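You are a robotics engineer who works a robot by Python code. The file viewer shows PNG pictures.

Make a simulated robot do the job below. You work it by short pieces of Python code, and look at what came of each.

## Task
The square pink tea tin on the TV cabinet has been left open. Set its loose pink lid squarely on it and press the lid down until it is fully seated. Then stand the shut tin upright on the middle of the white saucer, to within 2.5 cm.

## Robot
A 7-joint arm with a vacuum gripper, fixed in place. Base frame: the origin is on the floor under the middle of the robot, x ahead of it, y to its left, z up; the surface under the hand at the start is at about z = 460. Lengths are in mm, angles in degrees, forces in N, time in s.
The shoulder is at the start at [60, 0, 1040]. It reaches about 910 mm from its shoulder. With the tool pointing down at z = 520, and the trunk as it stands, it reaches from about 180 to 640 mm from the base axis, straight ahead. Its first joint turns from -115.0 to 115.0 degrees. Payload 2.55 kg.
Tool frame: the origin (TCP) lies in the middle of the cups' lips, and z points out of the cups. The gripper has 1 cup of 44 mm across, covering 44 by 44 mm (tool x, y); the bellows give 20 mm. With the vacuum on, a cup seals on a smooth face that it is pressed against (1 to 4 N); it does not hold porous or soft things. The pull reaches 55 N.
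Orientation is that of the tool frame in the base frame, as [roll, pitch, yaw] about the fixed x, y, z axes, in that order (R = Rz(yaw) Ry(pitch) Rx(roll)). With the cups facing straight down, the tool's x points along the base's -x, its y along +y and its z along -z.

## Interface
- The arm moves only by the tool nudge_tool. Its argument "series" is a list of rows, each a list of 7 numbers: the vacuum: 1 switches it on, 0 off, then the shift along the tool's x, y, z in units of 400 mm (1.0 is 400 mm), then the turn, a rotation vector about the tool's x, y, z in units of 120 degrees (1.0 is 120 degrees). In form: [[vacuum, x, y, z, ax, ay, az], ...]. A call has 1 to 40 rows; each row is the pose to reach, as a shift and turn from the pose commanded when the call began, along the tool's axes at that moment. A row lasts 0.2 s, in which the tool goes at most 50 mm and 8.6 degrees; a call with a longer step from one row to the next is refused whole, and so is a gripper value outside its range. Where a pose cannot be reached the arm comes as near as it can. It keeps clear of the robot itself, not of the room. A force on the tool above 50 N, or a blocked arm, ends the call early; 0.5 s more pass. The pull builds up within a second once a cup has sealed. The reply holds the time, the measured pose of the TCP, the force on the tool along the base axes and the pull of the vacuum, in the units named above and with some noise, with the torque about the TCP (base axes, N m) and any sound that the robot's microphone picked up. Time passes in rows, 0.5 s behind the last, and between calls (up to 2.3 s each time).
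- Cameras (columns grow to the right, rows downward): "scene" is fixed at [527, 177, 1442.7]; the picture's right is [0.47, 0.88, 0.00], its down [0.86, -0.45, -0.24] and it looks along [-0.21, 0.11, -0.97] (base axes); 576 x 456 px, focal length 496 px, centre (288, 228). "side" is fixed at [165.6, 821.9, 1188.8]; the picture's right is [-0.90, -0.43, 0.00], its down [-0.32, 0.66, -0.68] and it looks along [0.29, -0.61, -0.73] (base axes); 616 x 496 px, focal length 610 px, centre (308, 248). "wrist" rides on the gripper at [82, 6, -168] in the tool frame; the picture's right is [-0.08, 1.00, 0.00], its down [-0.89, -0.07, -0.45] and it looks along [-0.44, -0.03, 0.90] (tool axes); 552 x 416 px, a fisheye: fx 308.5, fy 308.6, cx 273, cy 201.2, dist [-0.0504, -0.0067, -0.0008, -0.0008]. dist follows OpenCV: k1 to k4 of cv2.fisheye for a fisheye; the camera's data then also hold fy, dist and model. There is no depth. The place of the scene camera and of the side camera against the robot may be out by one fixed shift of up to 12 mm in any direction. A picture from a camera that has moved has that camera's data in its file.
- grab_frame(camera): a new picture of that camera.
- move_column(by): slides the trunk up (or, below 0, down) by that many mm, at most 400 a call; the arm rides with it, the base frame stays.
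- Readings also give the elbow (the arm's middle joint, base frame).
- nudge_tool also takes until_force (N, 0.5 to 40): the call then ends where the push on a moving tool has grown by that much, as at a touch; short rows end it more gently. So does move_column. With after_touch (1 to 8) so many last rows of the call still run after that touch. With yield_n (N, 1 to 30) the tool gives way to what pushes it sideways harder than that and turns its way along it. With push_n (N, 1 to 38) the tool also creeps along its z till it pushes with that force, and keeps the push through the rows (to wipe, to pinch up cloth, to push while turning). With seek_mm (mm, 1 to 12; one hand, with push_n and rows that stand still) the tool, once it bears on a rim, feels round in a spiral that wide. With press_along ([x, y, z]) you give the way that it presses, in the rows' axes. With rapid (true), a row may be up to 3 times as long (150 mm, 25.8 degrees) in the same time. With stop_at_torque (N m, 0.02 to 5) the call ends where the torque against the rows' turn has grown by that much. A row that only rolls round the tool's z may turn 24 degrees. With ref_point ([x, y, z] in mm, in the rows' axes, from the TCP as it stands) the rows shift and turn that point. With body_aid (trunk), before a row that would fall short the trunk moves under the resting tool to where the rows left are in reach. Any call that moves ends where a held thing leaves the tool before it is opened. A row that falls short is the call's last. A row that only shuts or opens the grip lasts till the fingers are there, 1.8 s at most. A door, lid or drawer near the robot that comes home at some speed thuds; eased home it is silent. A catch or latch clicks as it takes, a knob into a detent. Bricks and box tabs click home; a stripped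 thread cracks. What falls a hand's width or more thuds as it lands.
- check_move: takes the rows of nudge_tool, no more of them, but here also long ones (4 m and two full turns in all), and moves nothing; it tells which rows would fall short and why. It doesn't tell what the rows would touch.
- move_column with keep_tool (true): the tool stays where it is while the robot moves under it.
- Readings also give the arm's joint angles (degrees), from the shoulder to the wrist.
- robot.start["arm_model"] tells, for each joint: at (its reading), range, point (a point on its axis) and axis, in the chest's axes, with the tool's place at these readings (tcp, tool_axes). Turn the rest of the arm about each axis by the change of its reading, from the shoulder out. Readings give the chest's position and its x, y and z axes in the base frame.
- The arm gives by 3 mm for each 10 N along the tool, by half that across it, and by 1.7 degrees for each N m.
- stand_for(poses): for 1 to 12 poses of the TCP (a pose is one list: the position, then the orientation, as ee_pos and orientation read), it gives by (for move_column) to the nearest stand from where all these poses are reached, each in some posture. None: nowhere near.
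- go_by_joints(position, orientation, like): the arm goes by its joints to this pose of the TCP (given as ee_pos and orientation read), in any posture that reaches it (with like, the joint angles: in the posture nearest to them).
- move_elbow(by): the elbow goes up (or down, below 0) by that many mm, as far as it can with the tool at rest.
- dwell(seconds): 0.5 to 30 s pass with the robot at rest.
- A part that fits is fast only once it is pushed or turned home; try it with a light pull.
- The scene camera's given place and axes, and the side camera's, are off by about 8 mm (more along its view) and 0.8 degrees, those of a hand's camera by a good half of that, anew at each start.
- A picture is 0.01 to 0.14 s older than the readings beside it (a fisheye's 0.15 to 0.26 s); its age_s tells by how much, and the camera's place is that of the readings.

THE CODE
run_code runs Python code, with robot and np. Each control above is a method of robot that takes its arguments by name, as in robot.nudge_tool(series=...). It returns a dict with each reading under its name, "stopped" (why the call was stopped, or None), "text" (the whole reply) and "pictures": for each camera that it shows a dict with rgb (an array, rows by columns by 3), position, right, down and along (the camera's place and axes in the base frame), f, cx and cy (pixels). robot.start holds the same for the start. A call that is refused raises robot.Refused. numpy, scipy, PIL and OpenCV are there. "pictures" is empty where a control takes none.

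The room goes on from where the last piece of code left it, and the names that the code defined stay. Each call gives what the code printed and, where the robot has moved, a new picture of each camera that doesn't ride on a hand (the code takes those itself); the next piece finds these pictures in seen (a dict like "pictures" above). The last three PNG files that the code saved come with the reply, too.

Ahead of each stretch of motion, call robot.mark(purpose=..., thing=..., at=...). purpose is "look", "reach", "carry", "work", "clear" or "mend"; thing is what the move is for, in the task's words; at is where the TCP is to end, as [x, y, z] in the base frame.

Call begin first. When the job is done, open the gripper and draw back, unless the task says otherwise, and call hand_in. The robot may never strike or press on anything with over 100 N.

Request:
begin()

```text
The code runs in /workdir/runs/start0.
time_s: 0.0
ee_pos: [295.0, 296.0, 806.0]
orientation: [-179.9, 0.0, 180.0]
contact_force: [-0.1, 0.0, 0.2]
moment: [-0.04, 0.02, 0.02]
pull: 0.1
joint angles: [-51.3, 4.0, 36.3, 98.1, 0.1, 41.5, 51.2]
elbow: [149.9, 108.6, 1295.1]
trunk travel left (down, up): [-592.0, 398.0]
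chest position: [0.0, 2.5, 1039.1]
chest axes: [[1.0, 0.0004, -0.0001], [-0.0004, 1.0, -0.0021], [0.0001, 0.0021, 1.0]]
at 0 s; pictures: scene, side
```

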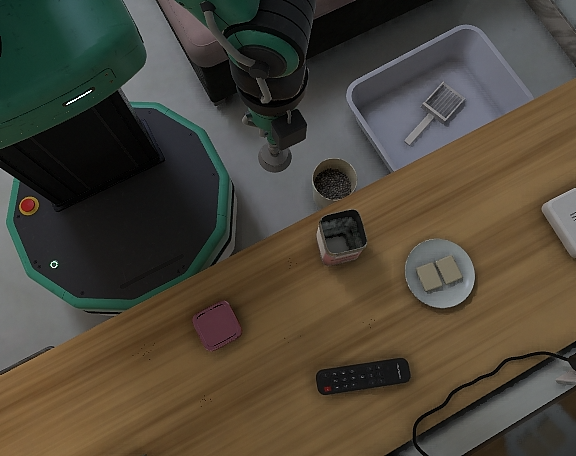

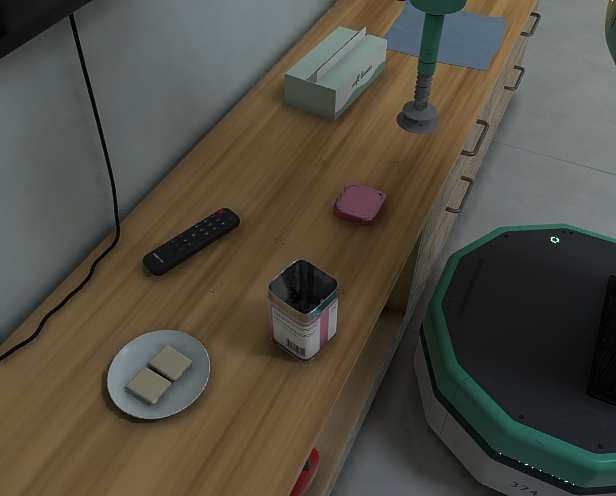

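```python
from PIL import Image
import cv2
print({k:v for k,v in robot.start.items() if k not in('pictures',)})
P=robot.start['pictures']
for k,v in P.items():
    print(k,{a:b for a,b in v.items() if a!='rgb'})
    Image.fromarray(v['rgb']).resize((v['rgb'].shape[1]*2,v['rgb'].shape[0]*2),Image.LANCZOS).save(k+'.png')
w=robot.grab_frame(camera='wrist')
print(w['text'])
v=w['pictures']['wrist'];print({a:b for a,b in v.items() if a!='rgb'})
Image.fromarray(v['rgb']).resize((1104,832),Image.LANCZOS).save('w.png')
```

```text
{'stopped': None, 'text': 'time_s: 0.0\nee_pos: [295.0, 296.0, 806.0]\norientation: [-179.9, 0.0, 180.0]\ncontact_force: [-0.1, 0.0, 0.2]\nmoment: [-0.04, 0.02, 0.02]\npull: 0.1\njoint angles: [-51.3, 4.0, 36.3, 98.1, 0.1, 41.5, 51.2]\nelbow: [149.9, 108.6, 1295.1]\ntrunk travel left (down, up): [-592.0, 398.0]\nchest position: [0.0, 2.5, 1039.1]\nchest axes: [[1.0, 0.0004, -0.0001], [-0.0004, 1.0, -0.0021], [0.0001, 0.0021, 1.0]]', 'time_s': 0.0, 'ee_pos': [295.0, 296.0, 806.0], 'orientation': [-179.9, 0.0, 180.0], 'contact_force': [-0.1, 0.0, 0.2], 'moment': [-0.04, 0.02, 0.02], 'pull': 0.1, 'joint angles': [-51.3, 4.0, 36.3, 98.1, 0.1, 41.5, 51.2], 'elbow': [149.9, 108.6, 1295.1], 'trunk travel left (down, up)': [-592.0, 398.0], 'chest position': [0.0, 2.5, 1039.1], 'chest axes': [[1.0, 0.0004, -0.0001], [-0.0004, 1.0, -0.0021], [0.0001, 0.0021, 1.0]], 'arm_model': {'at': [-51.29, 4.01, 36.26, 98.14, 0.06, 41.54, 51.22], 'range': [[-112.0, 112.0], [-18.0, 155.0], [-26.0, 95.0], [2.0, 147.0], [-164.0, 164.0], [-115.0, 55.0], [-172.0, 172.0]], 'point': [[59.9, -2.0, -99.8], [59.9, -2.2, 0.2], [66.7, 6.0, 156.7], [147.2, 106.2, 253.5], [205.9, 179.6, 201.7], [295.2, 291.3, 41.1], [295.2, 291.6, -28.9]], 'axis': [[0.0001, 0.0021, -1.0], [-0.7803, 0.6254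, 0.0012], [-0.7803, 0.6254, 0.0012], [-0.7803, 0.6254, 0.0012], [0.4152, 0.5196, -0.7468], [-0.7798, 0.626, 0.002], [0.0001, 0.0032, -1.0]], 'slides': [False, False, False, False, False, False, False], 'tcp': [295.2, 292.2, -231.9], 'tool_axes': [[-1.0, -0.0004, -0.0001], [-0.0004, 1.0, 0.0032], [0.0001, 0.0032, -1.0]]}}
scene {'position': array([ 527. ,  177. , 1442.7]), 'right': array([0.4683, 0.8835, 0.    ]), 'down': array([ 0.8577, -0.4547, -0.2399]), 'along': array([-0.212 ,  0.1124, -0.9708]), 'f': 496.1, 'cx': 288.0, 'cy': 228.0, 'age_s': 0.054}
wrist {'position': array([211.4, 301.2, 975.6]), 'right': array([ 7.960e-02,  9.968e-01, -7.000e-04]), 'down': array([ 0.8923, -0.071 ,  0.4457]), 'along': array([ 0.4443, -0.036 , -0.8952]), 'f': 308.5, 'cx': 273.0, 'cy': 201.2, 'fy': 308.6, 'dist': array([-0.0504, -0.0067, -0.0008, -0.0008]), 'model': 'fisheye', 'age_s': 0.2}
side {'position': array([ 165.6,  821.9, 1188.8]), 'right': array([-0.9014, -0.433 ,  0.    ]), 'down': array([-0.317 ,  0.66  , -0.6811]), 'along': array([ 0.2949, -0.614 , -0.7322]), 'f': 610.3, 'cx': 308.0, 'cy': 248.0, 'age_s': 0.043}
taken
{'position': array([211.4, 301.2, 975.6]), 'right': array([ 7.960e-02,  9.968e-01, -7.000e-04]), 'down': array([ 0.8923, -0.071 ,  0.4457]), 'along': array([ 0.4443, -0.036 , -0.8952]), 'f': 308.5, 'cx': 273.0, 'cy': 201.2, 'fy': 308.6, 'dist': array([-0.0504, -0.0067, -0.0008, -0.0008]), 'model': 'fisheye', 'age_s': 0.2}
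at 0 s; pictures: wrist.png, side.png, w.png
```

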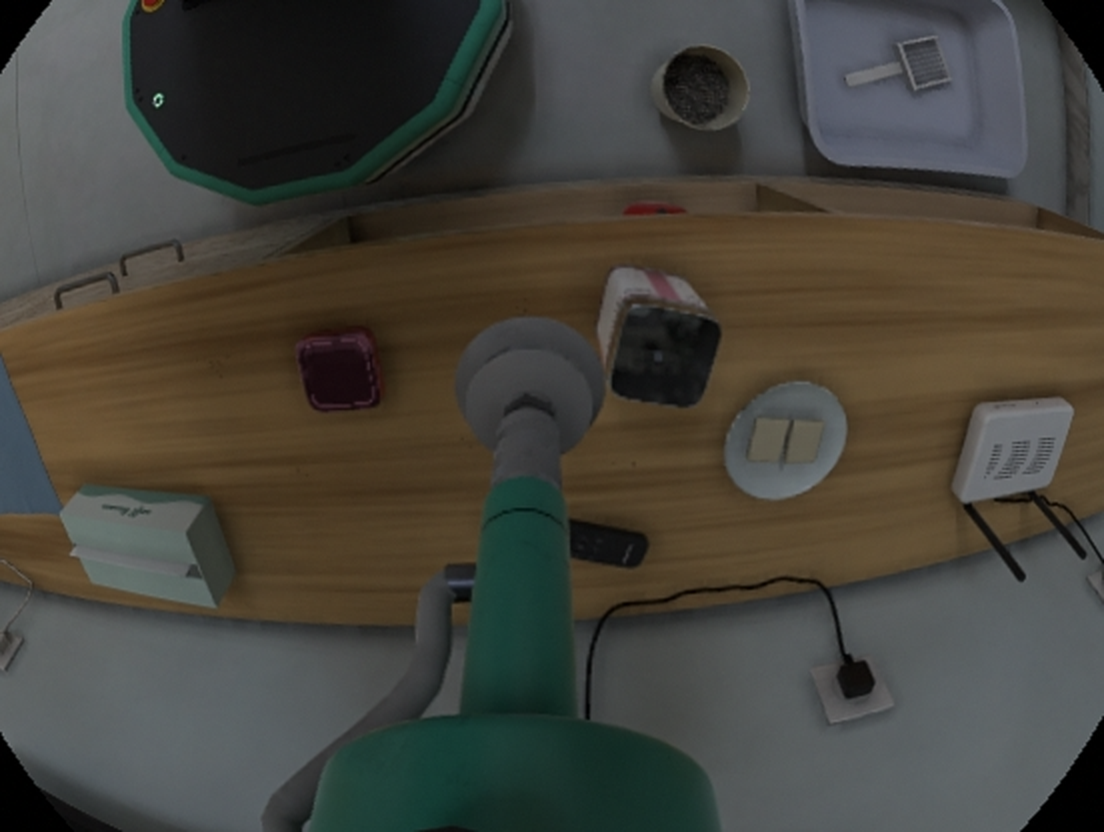

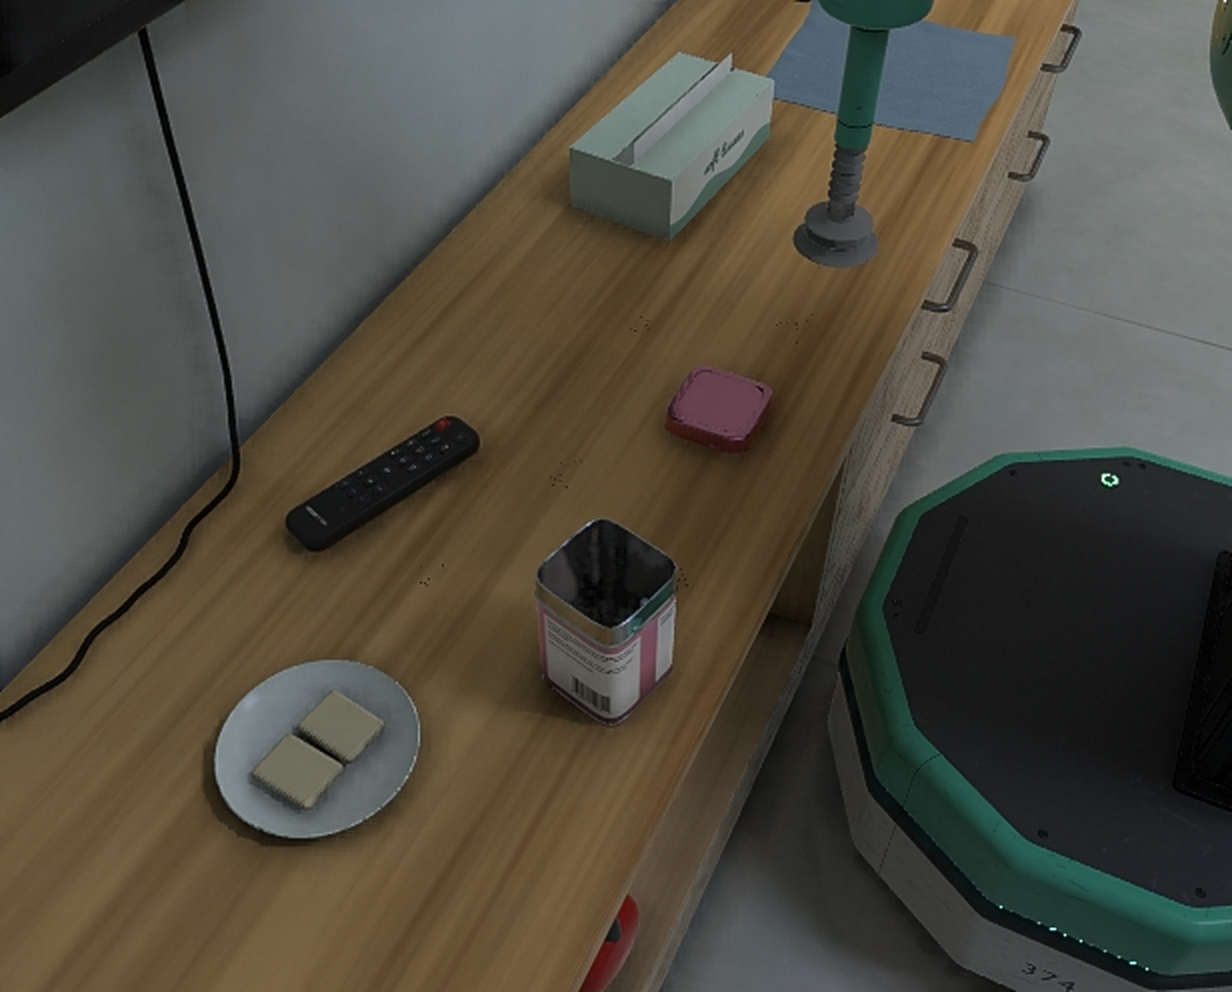

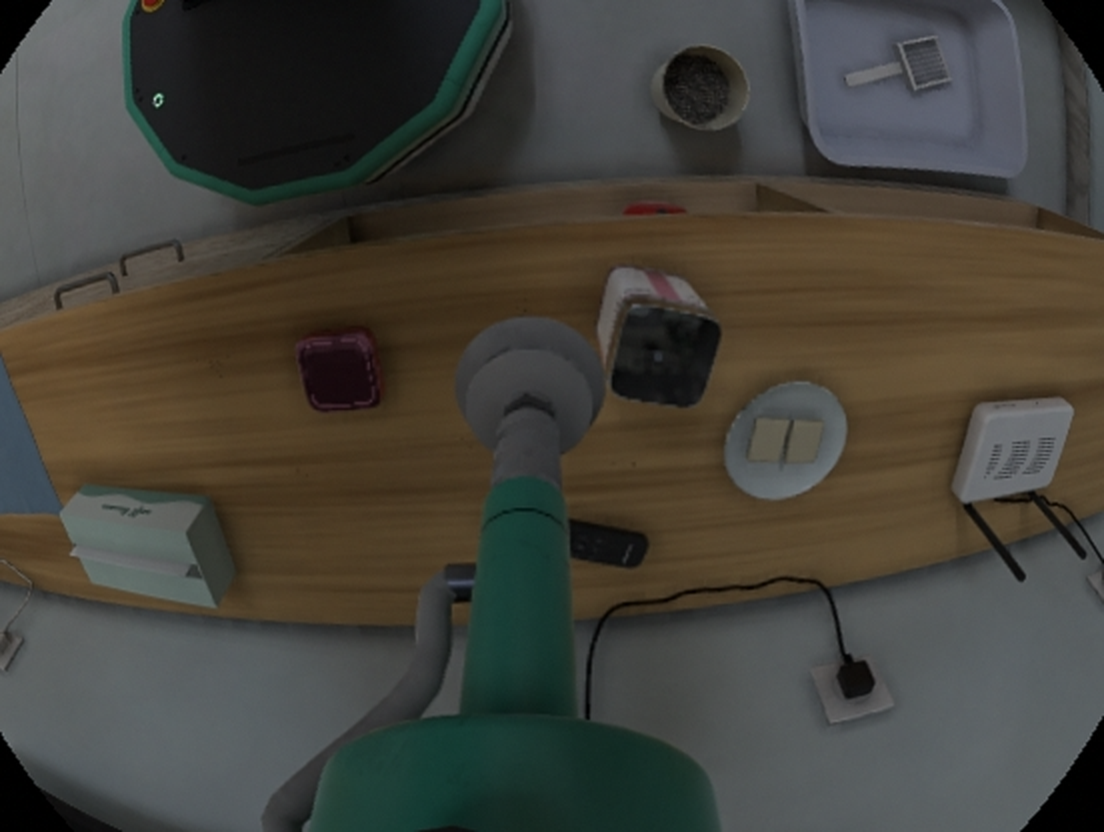

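```python
def grab(cam,n=1):
    ims=[];v=None
    for i in range(n):
        v=robot.grab_frame(camera=cam)['pictures'][cam]; ims.append(v['rgb'].astype(np.float32))
    v=dict(v); v['rgbf']=np.mean(ims,0); v['rgb']=np.clip(v['rgbf']+.5,0,255).astype(np.uint8); return v
S0={c:grab(c,8) for c in('scene','side','wrist')}
def crop(v,cx,cy,h,s=8,gain=1.5,grid=False):
    M=np.array([[s,0,-(cx-h)*s],[0,s,-(cy-h)*s]],float)
    im=cv2.warpAffine(v['rgbf'] if 'rgbf' in v else v['rgb'].astype(np.float32),M,(int(2*h*s),int(2*h*s)),flags=cv2.INTER_CUBIC)
    im=np.clip(im*gain,0,255).astype(np.uint8)
    return im
a=np.hstack([crop(S0['scene'],440,274,45,7),crop(S0['side'],159,374,63,5),crop(S0['wrist'],393,220,35,9)])
Image.fromarray(a).save('a.png')
a=np.hstack([crop(S0['scene'],342,237,35,9),crop(S0['side'],304,310,63,5),crop(S0['wrist'],330,168,45,7)])
Image.fromarray(a).save('b.png')
a=np.hstack([crop(S0['scene'],217,325,35,9),crop(S0['side'],360,204,35,9),crop(S0['wrist'],170,185,35,9)])
Image.fromarray(a).save('c.png')
```

```text
at 0 s; pictures: a.png, b.png, c.png
```

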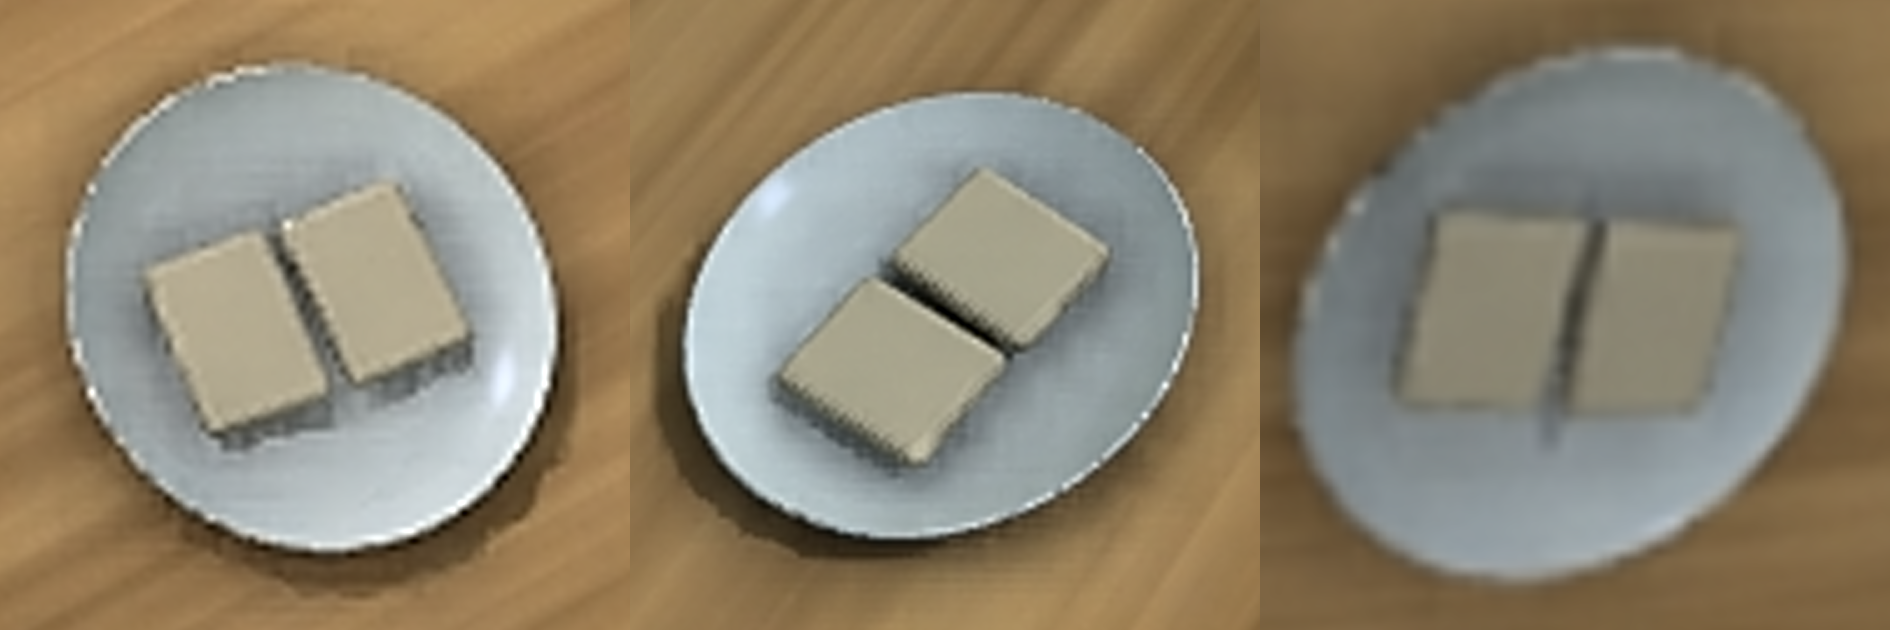

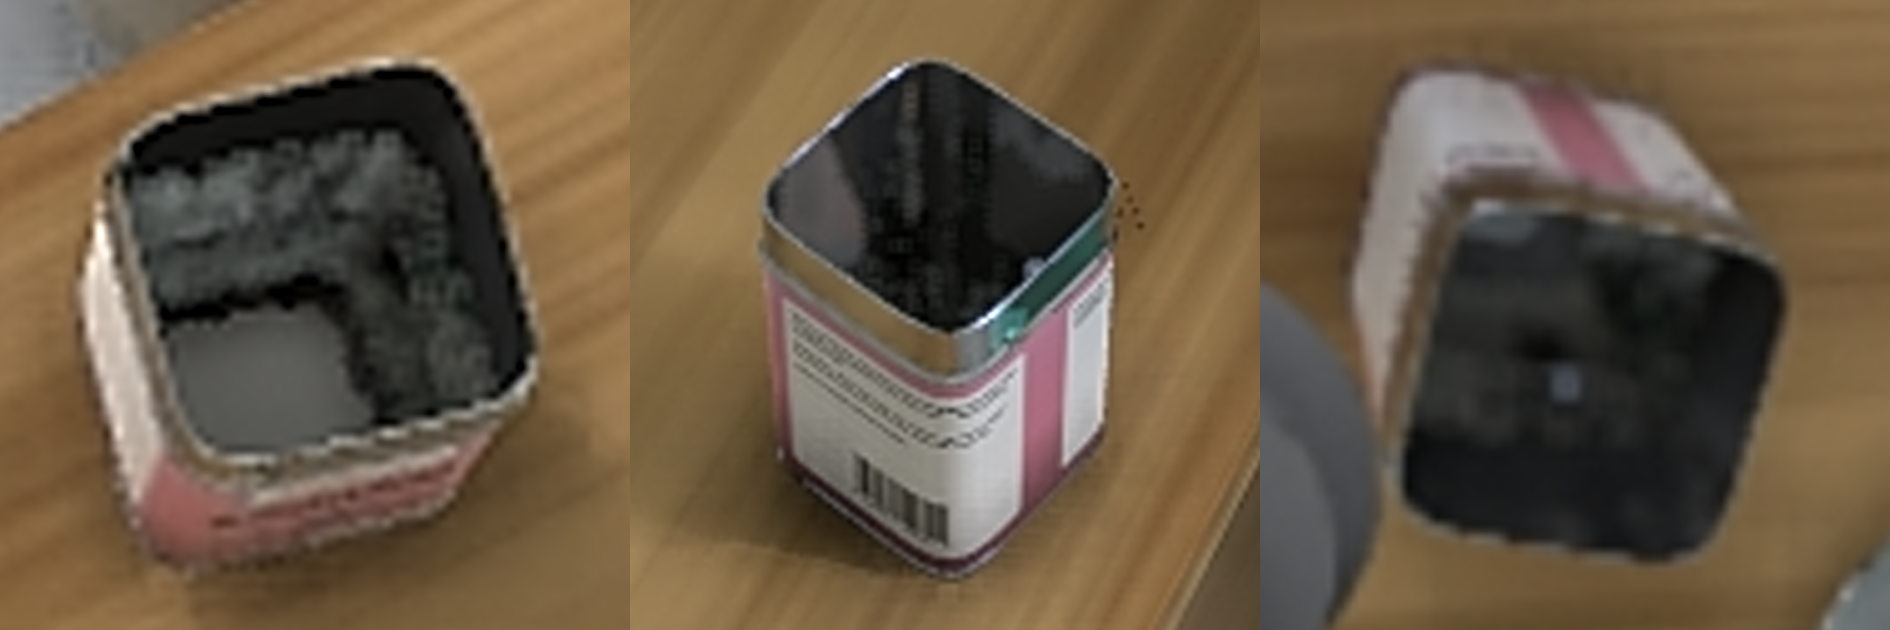

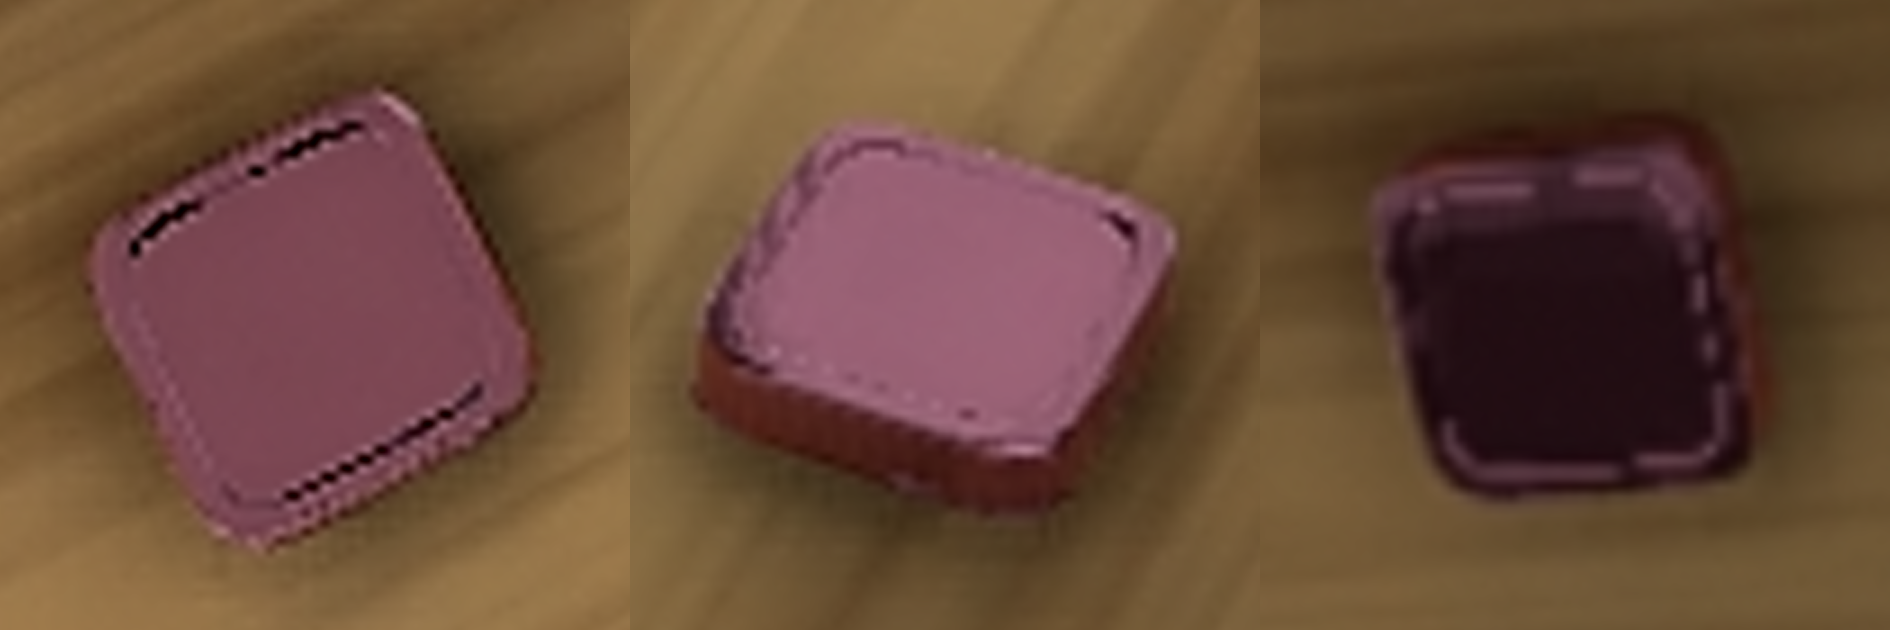

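```python
from scipy.spatial.transform import Rotation as Rot
from scipy.optimize import least_squares
def camR(v):
    R=np.array([v['right'],v['down'],v['along']],float); U,_,Vt=np.linalg.svd(R); return U@Vt
def proj(v,P):
    P=np.atleast_2d(P).astype(float); Q=(P-v['position'])@camR(v).T
    if v.get('model')=='fisheye':
        r=np.hypot(Q[:,0],Q[:,1]); th=np.arctan2(r,Q[:,2]); k=v['dist']
        td=th*(1+k[0]*th**2+k[1]*th**4+k[2]*th**6+k[3]*th**8)
        s=td/np.maximum(r,1e-9)
        return np.c_[v['f']*Q[:,0]*s+v['cx'],v['fy']*Q[:,1]*s+v['cy']]
    return np.c_[v['f']*Q[:,0]/Q[:,2]+v['cx'],v['f']*Q[:,1]/Q[:,2]+v['cy']]
def ray(v,u):
    u=np.asarray(u,float)
    if v.get('model')=='fisheye':
        x=(u[0]-v['cx'])/v['f'];y=(u[1]-v['cy'])/v['fy'];td=np.hypot(x,y);th=td;k=v['dist']
        for i in range(30): th=td/(1+k[0]*th**2+k[1]*th**4+k[2]*th**6+k[3]*th**8)
        d=np.array([x/td*np.sin(th),y/td*np.sin(th),np.cos(th)])
    else:
        d=np.array([(u[0]-v['cx'])/v['f'],(u[1]-v['cy'])/v['f'],1]);d/=np.linalg.norm(d)
    return camR(v).T@d
def onz(v,u,z):
    d=ray(v,u);return v['position']+d*(z-v['position'][2])/d[2]
def tri(obs):
    A=np.zeros((3,3));b=np.zeros(3)
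    for v,u in obs:
        d=ray(v,u);M=np.eye(3)-np.outer(d,d);A+=M;b+=M@v['position']
    p=np.linalg.solve(A,b);return p.round(1),[(proj(v,p)[0]-u).round(1) for v,u in obs]
def uc(c,h,s,x,y): return np.array([c[0]-h+x/s,c[1]-h+y/s])
sc,sd,wr=S0['scene'],S0['side'],S0['wrist']
np.set_printoptions(suppress=True,precision=2)
pts={}
pts['lid']=[uc((217,325),35,9,312,318),uc((360,204),35,9,938-630,285),uc((170,185),35,9,1562-1260,325)]
pts['tin']=[uc((342,237),35,9,325,262),uc((304,310),63,5,938-630,193),uc((330,168),45,7,1595-1260,385)]
A=lambda x,y:uc((440,274),45,7,x,y);B=lambda x,y:uc((159,374),63,5,x-630,y);C=lambda x,y:uc((393,220),35,9,x-1260,y)
pts['s1']=[A(143,272),B(1110,250),C(1438,210)]
pts['s2']=[A(213,432),B(982,167),C(1398,402)]
pts['s3']=[A(392,180),B(920,462),C(1738,230)]
pts['s4']=[A(468,332),B(778,376),C(1696,412)]
pts['sc']=[A(312,307),B(942,315),C(1570,313)]
for k,p in pts.items():
    print(k,tri(list(zip((sc,sd,wr),p))),tri(list(zip((sc,sd),p)))[0])
print('tcp',proj(sc,[295,296,806]),proj(sd,[295,296,806]),proj(wr,[295,296,806]))
a=np.hstack([crop(sc,275,155,35,9),crop(sd,418,112,35,9),crop(wr,265,195,45,7)])
Image.fromarray(a).save('a.png')
Image.fromarray(np.clip(cv2.resize(sc['rgbf'],None,fx=2.5,fy=2.5,interpolation=cv2.INTER_CUBIC)*1.4,0,255).astype(np.uint8)).save('b.png')
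```

```text
lid (array([420.8,  80.7, 466.5]), [array([ 1.6, -0.7]), array([1.1, 2.3]), array([-2.6,  2.2])]) [422.3  78.5 469.8]
tin (array([387.5, 368.5, 569.4]), [array([ 2.2, -1.6]), array([2.5, 2.4]), array([-3.6,  3.4])]) [390.3 364.8 569.1]
s1 (array([503. , 479.6, 465.9]), [array([ 1.3, -1.5]), array([2.6, 3. ]), array([-2.2,  3.3])]) [506.3 476.6 467.1]
s2 (array([550.7, 473.2, 467. ]), [array([ 1.3, -1.8]), array([1.8, 3. ]), array([-2.5,  3. ])]) [553.9 469.8 467.8]
s3 (array([513.3, 555.5, 466.7]), [array([ 0.9, -1.6]), array([1.9, 2.6]), array([-1.9,  2.7])]) [516.3 552.9 467. ]
s4 (array([561. , 551.2, 467.6]), [array([ 1.3, -1.4]), array([2.4, 2.7]), array([-1.9,  2.6])]) [563.9 548.5 468.3]
sc (array([533.8, 516.2, 464.3]), [array([ 0.7, -1.5]), array([2.3, 3.2]), array([-1.8,  3.2])]) [536.9 513.6 466.4]
tcp [[285.43 154.87]] [[413.69 126.78]] [[275.58 200.18]]
at 0 s; pictures: a.png, b.png
```

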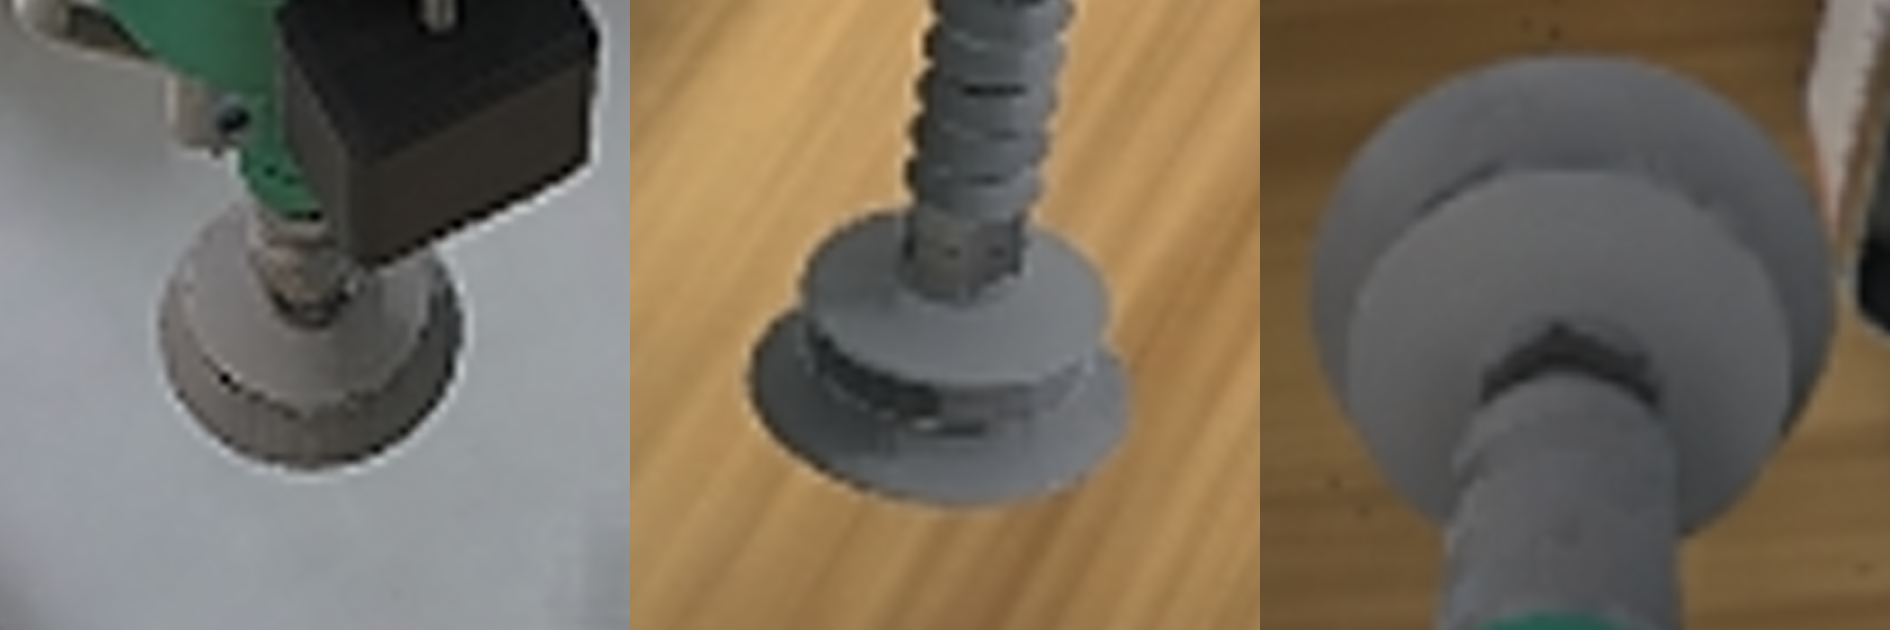

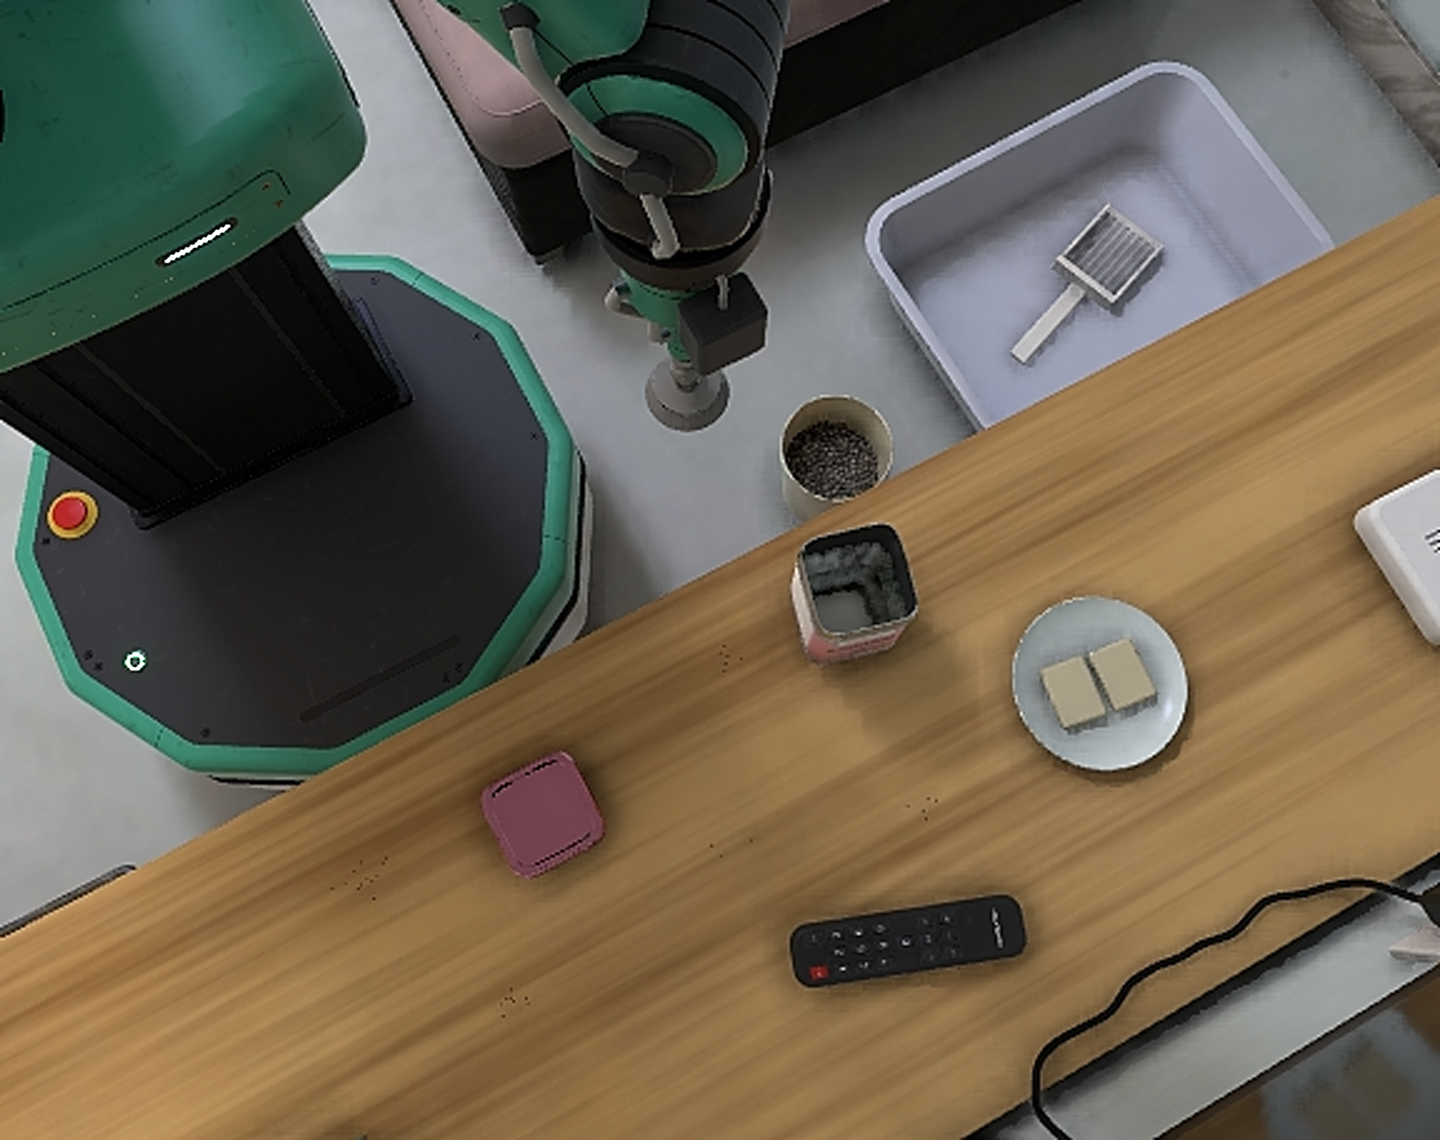

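```python
S1={c:grab(c,24) for c in('scene','side','wrist')}
sc,sd,wr=S1['scene'],S1['side'],S1['wrist']
Image.fromarray(crop(sd,159,376,60,10,1.7)).save('a.png')
Image.fromarray(crop(sc,440,275,42,14,1.4)).save('b.png')
print(robot.stand_for(poses=[[421,80,470,180,0,180],[421,80,620,180,0,180],[388,368,570,180,0,170],[388,368,640,180,0,170],[534,516,640,180,0,170],[534,516,570,180,0,170]]))
```

```text
{'stopped': None, 'text': 'by: None', 'by': None, 'pictures': {}}
at 0 s; pictures: scene, side, a.png, b.png
```

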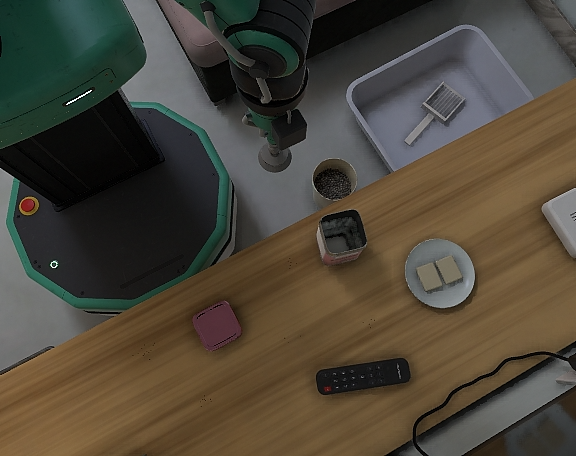

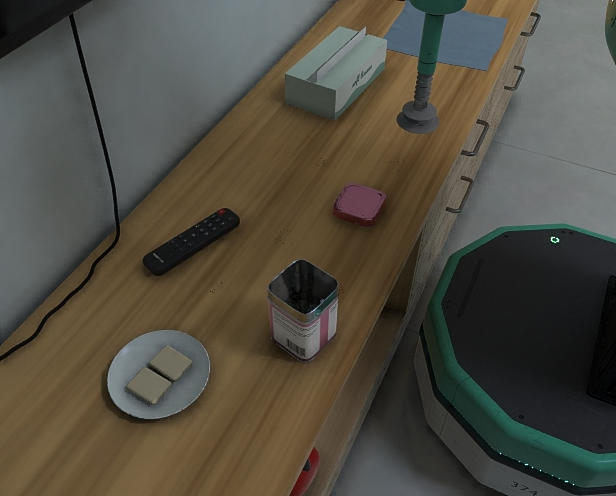

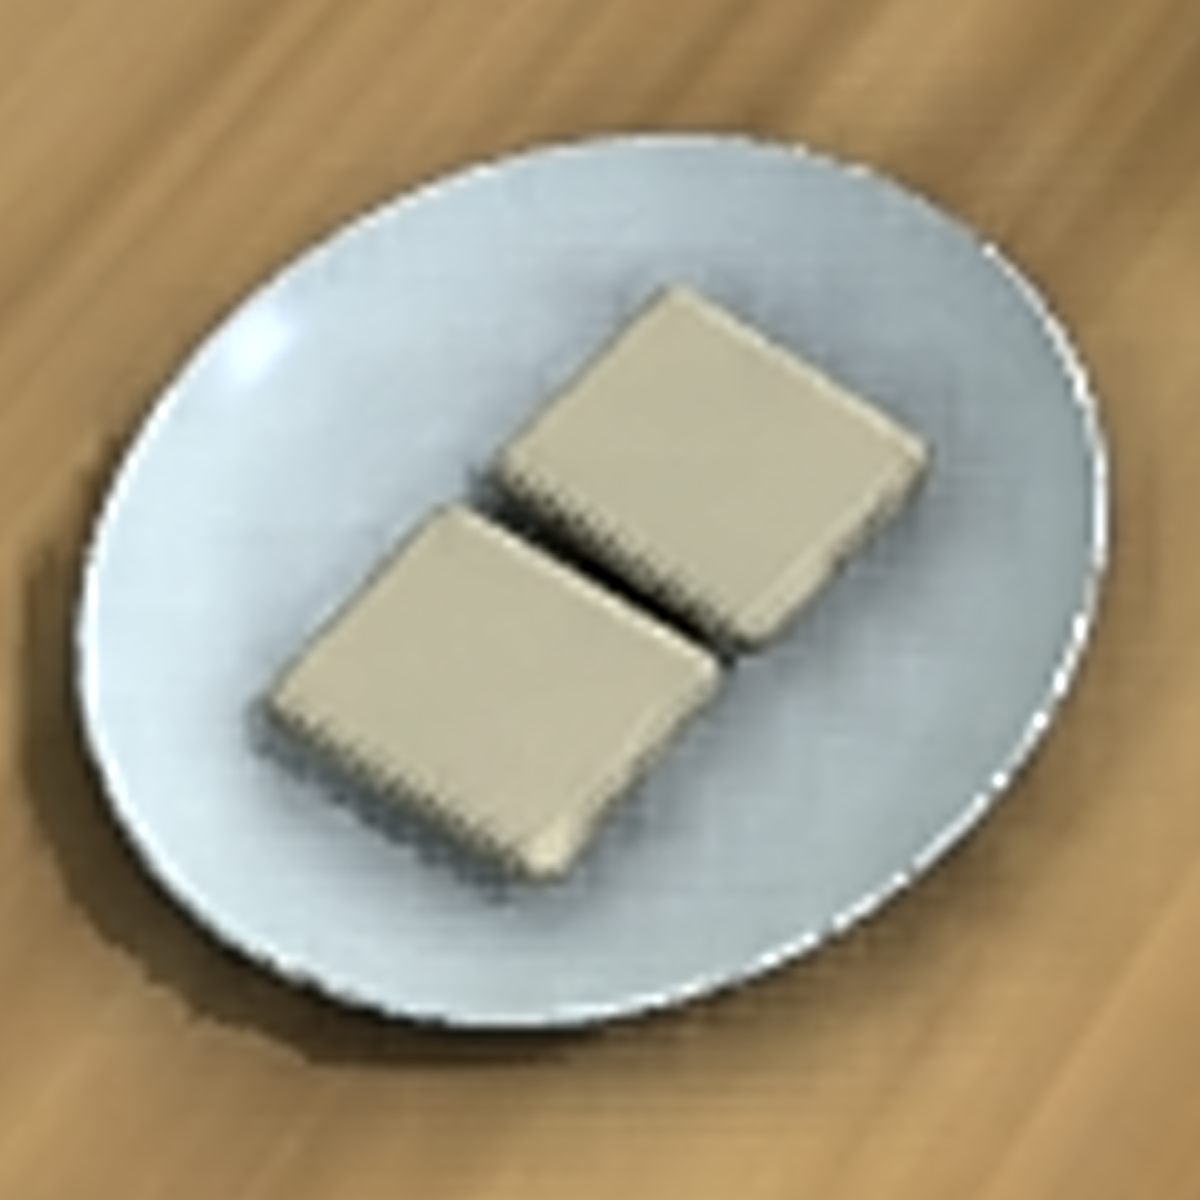

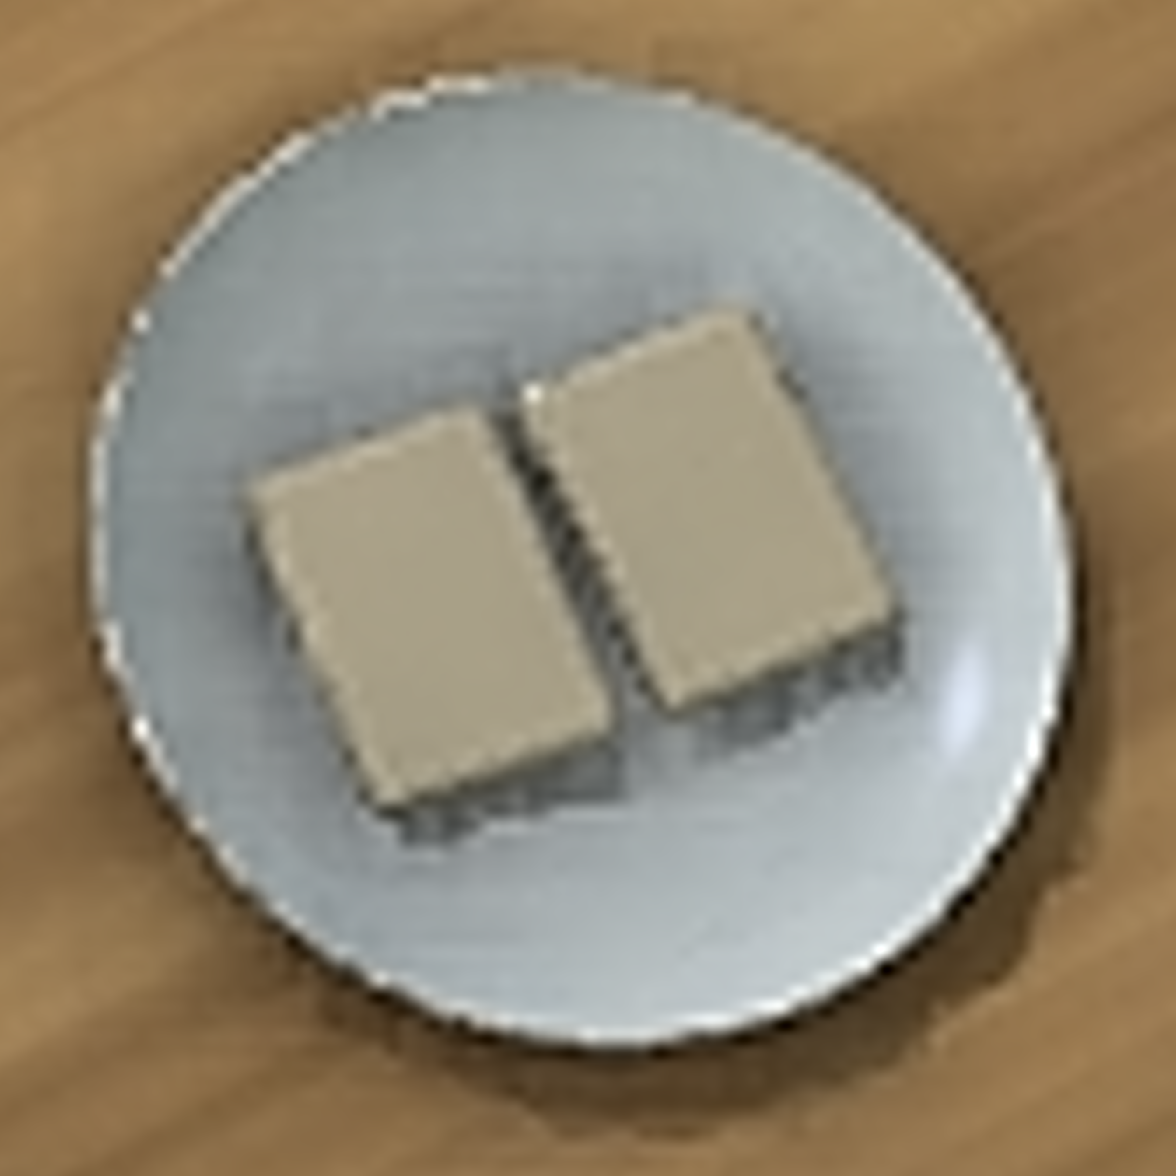

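```python
for p in [[421,80,470,180,0,180],[421,80,620,180,0,180],[388,368,570,180,0,170],[388,368,640,180,0,170],[534,516,640,180,0,170],[534,516,600,180,0,170],[534,516,570,180,0,170],[524,506,590,180,0,170],[518,500,590,180,0,170],[510,492,590,180,0,170],[500,480,590,180,0,170]]:
    print(p,robot.stand_for(poses=[p])['text'])
```

```text
[421, 80, 470, 180, 0, 180] by: 0.0
[421, 80, 620, 180, 0, 180] by: 0.0
[388, 368, 570, 180, 0, 170] by: -100.0
[388, 368, 640, 180, 0, 170] by: 0.0
[534, 516, 640, 180, 0, 170] by: None
[534, 516, 600, 180, 0, 170] by: None
[534, 516, 570, 180, 0, 170] by: None
[524, 506, 590, 180, 0, 170] by: None
[518, 500, 590, 180, 0, 170] by: None
[510, 492, 590, 180, 0, 170] by: None
[500, 480, 590, 180, 0, 170] by: None
at 0 s; pictures: scene, side
```

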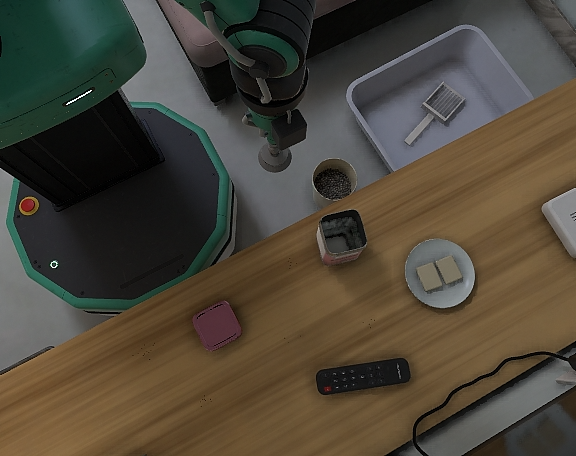

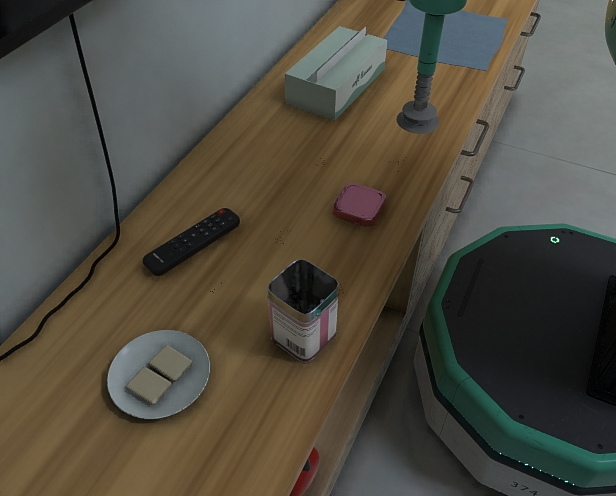

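```python
AM=robot.start['arm_model']
def fk(q):
    T=np.eye(4);pts=[]
    for i in range(7):
        a=np.array(AM['axis'][i]);a/=np.linalg.norm(a);p=np.array(AM['point'][i])
        pts.append(T[:3,:3]@p+T[:3,3])
        R=Rot.from_rotvec(a*np.radians(q[i]-AM['at'][i])).as_matrix()
        M=np.eye(4);M[:3,:3]=R;M[:3,3]=p-R@p;T=T@M
    return T[:3,:3]@np.array(AM['tcp'])+T[:3,3],T[:3,:3]@np.array(AM['tool_axes']).T,np.array(pts)
for j3,j4 in[(0,2),(0,10),(0,20),(5,20),(10,25),(10,30),(15,40)]:
    _,_,p=fk([0,90,j3,j4,0,0,0]);print(j3,j4,np.linalg.norm(p[5]-p[1]).round(1),p[5].round(0), fk([0,90,j3,j4,0,0,0])[1][:,2])
def Rdown(yaw): return Rot.from_euler('xyz',[180,0,yaw],degrees=True)
def lean(yaw,a,az):
    ax=np.array([np.sin(np.radians(az)),-np.cos(np.radians(az)),0])
    return Rot.from_rotvec(ax*np.radians(a))*Rdown(yaw)
az=np.degrees(np.arctan2(516,474));er=np.array([np.cos(np.radians(az)),np.sin(np.radians(az)),0])
print(lean(170,10,az).as_matrix()[:,2])
for a in(0,6,10,13,16,20):
    out=[]
    for r in(600,610,620,630,640,650,660,670,680,690,700,710):
        p=np.array([60,0,595])+er*r
        out.append((r,robot.stand_for(poses=[list(p)+list(lean(170,a,az).as_euler('xyz',degrees=True))])['by']))
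    print(a,out)
```

```text
0 2 631.1 [691.  -2. -11.] [ 1.    0.   -0.03]
0 10 633.8 [691.  -2. -55.] [ 0.98  0.   -0.17]
0 20 632.8 [ 683.   -2. -110.] [ 0.94  0.   -0.34]
5 20 630.0 [ 672.   -2. -150.] [ 0.91  0.   -0.42]
10 25 622.8 [ 645.   -2. -214.] [ 0.82  0.   -0.57]
10 30 618.1 [ 630.   -2. -238.] [ 0.77  0.   -0.64]
15 40 598.5 [ 570.   -2. -313.] [ 0.57  0.   -0.82]
[ 0.12  0.13 -0.98]
0 [(600, None), (610, None), (620, None), (630, None), (640, None), (650, None), (660, None), (670, None), (680, None), (690, None), (700, None), (710, None)]
6 [(600, -100.0), (610, -100.0), (620, -100.0), (630, None), (640, None), (650, None), (660, None), (670, None), (680, None), (690, None), (700, None), (710, None)]
10 [(600, -100.0), (610, -100.0), (620, -100.0), (630, -100.0), (640, -100.0), (650, None), (660, None), (670, None), (680, None), (690, None), (700, None), (710, None)]
13 [(600, -200.0), (610, -200.0), (620, -100.0), (630, -100.0), (640, -100.0), (650, -100.0), (660, -100.0), (670, None), (680, None), (690, None), (700, None), (710, None)]
16 [(600, -200.0), (610, -200.0), (620, -200.0), (630, -200.0), (640, -200.0), (650, -200.0), (660, -200.0), (670, -200.0), (680, None), (690, None), (700, None), (710, None)]
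20 [(600, -200.0), (610, -200.0), (620, -200.0), (630, -200.0), (640, -200.0), (650, -200.0), (660, -200.0), (670, -200.0), (680, -200.0), (690, -200.0), (700, None), (710, None)]
at 0 s; pictures: scene, side
```

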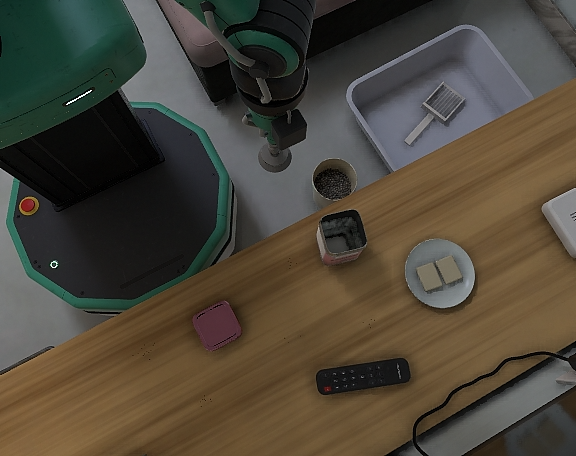

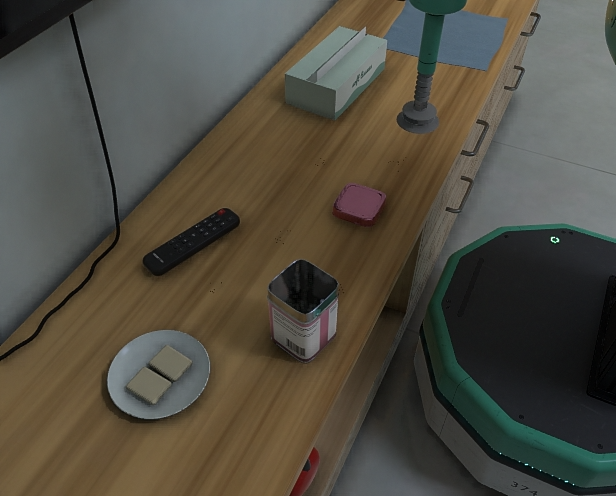

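```python
cmd={'p':np.array([295.,296,806]),'R':Rdown(180)}
def rows_for(poses,vac):
    out=[]
    for i,(p,R) in enumerate(poses):
        d=cmd['R'].inv().apply(np.asarray(p,float)-cmd['p'])/400
        r=np.degrees((cmd['R'].inv()*R).as_rotvec())/120
        out.append([float(vac[i] if hasattr(vac,'__len__') else vac)]+[float(x) for x in d]+[float(x) for x in r])
    return out
base=[([421,80,560],Rdown(180)),([421,80,470],Rdown(180)),([421,80,620],Rdown(180)),([388,368,620],Rdown(170)),([388,368,560],Rdown(170)),([388,368,620],Rdown(170))]
print(robot.check_move(series=rows_for(base,0))['text'])
for a,r in[(0,600),(10,650),(10,660),(12,660),(12,670),(14,670),(14,680),(16,680),(16,690),(18,690),(18,700),(20,700)]:
    p=np.array([60,0,595])+er*r
    print(a,r,robot.check_move(series=rows_for(base+[(p+[0,0,25],lean(170,a,az)),(p,lean(170,a,az))],0))['text'])
```

```text
every row is in reach
0 600 every row is in reach
10 650 every row is in reach
10 660 every row is in reach
12 660 every row is in reach
12 670 every row is in reach
14 670 every row is in reach
14 680 every row is in reach
16 680 every row is in reach
16 690 would fall short: row 8 (row 8: joint 6 at its end (1 is at the shoulder); short by 5.0 mm and 0.0 degrees; the last pose is in reach with the trunk moved by -50.0 mm; with body_aid the robot looks for a place from which the rows are in reach)
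18 690 every row is in reach
18 700 would fall short: row 8 (row 8: the arm is stretched; short by 9.0 mm and 0.0 degrees; the last pose is in reach with the trunk moved by -50.0 mm; with body_aid the robot looks for a place from which the rows are in reach)
20 700 every row is in reach
at 0 s; pictures: scene, side
```

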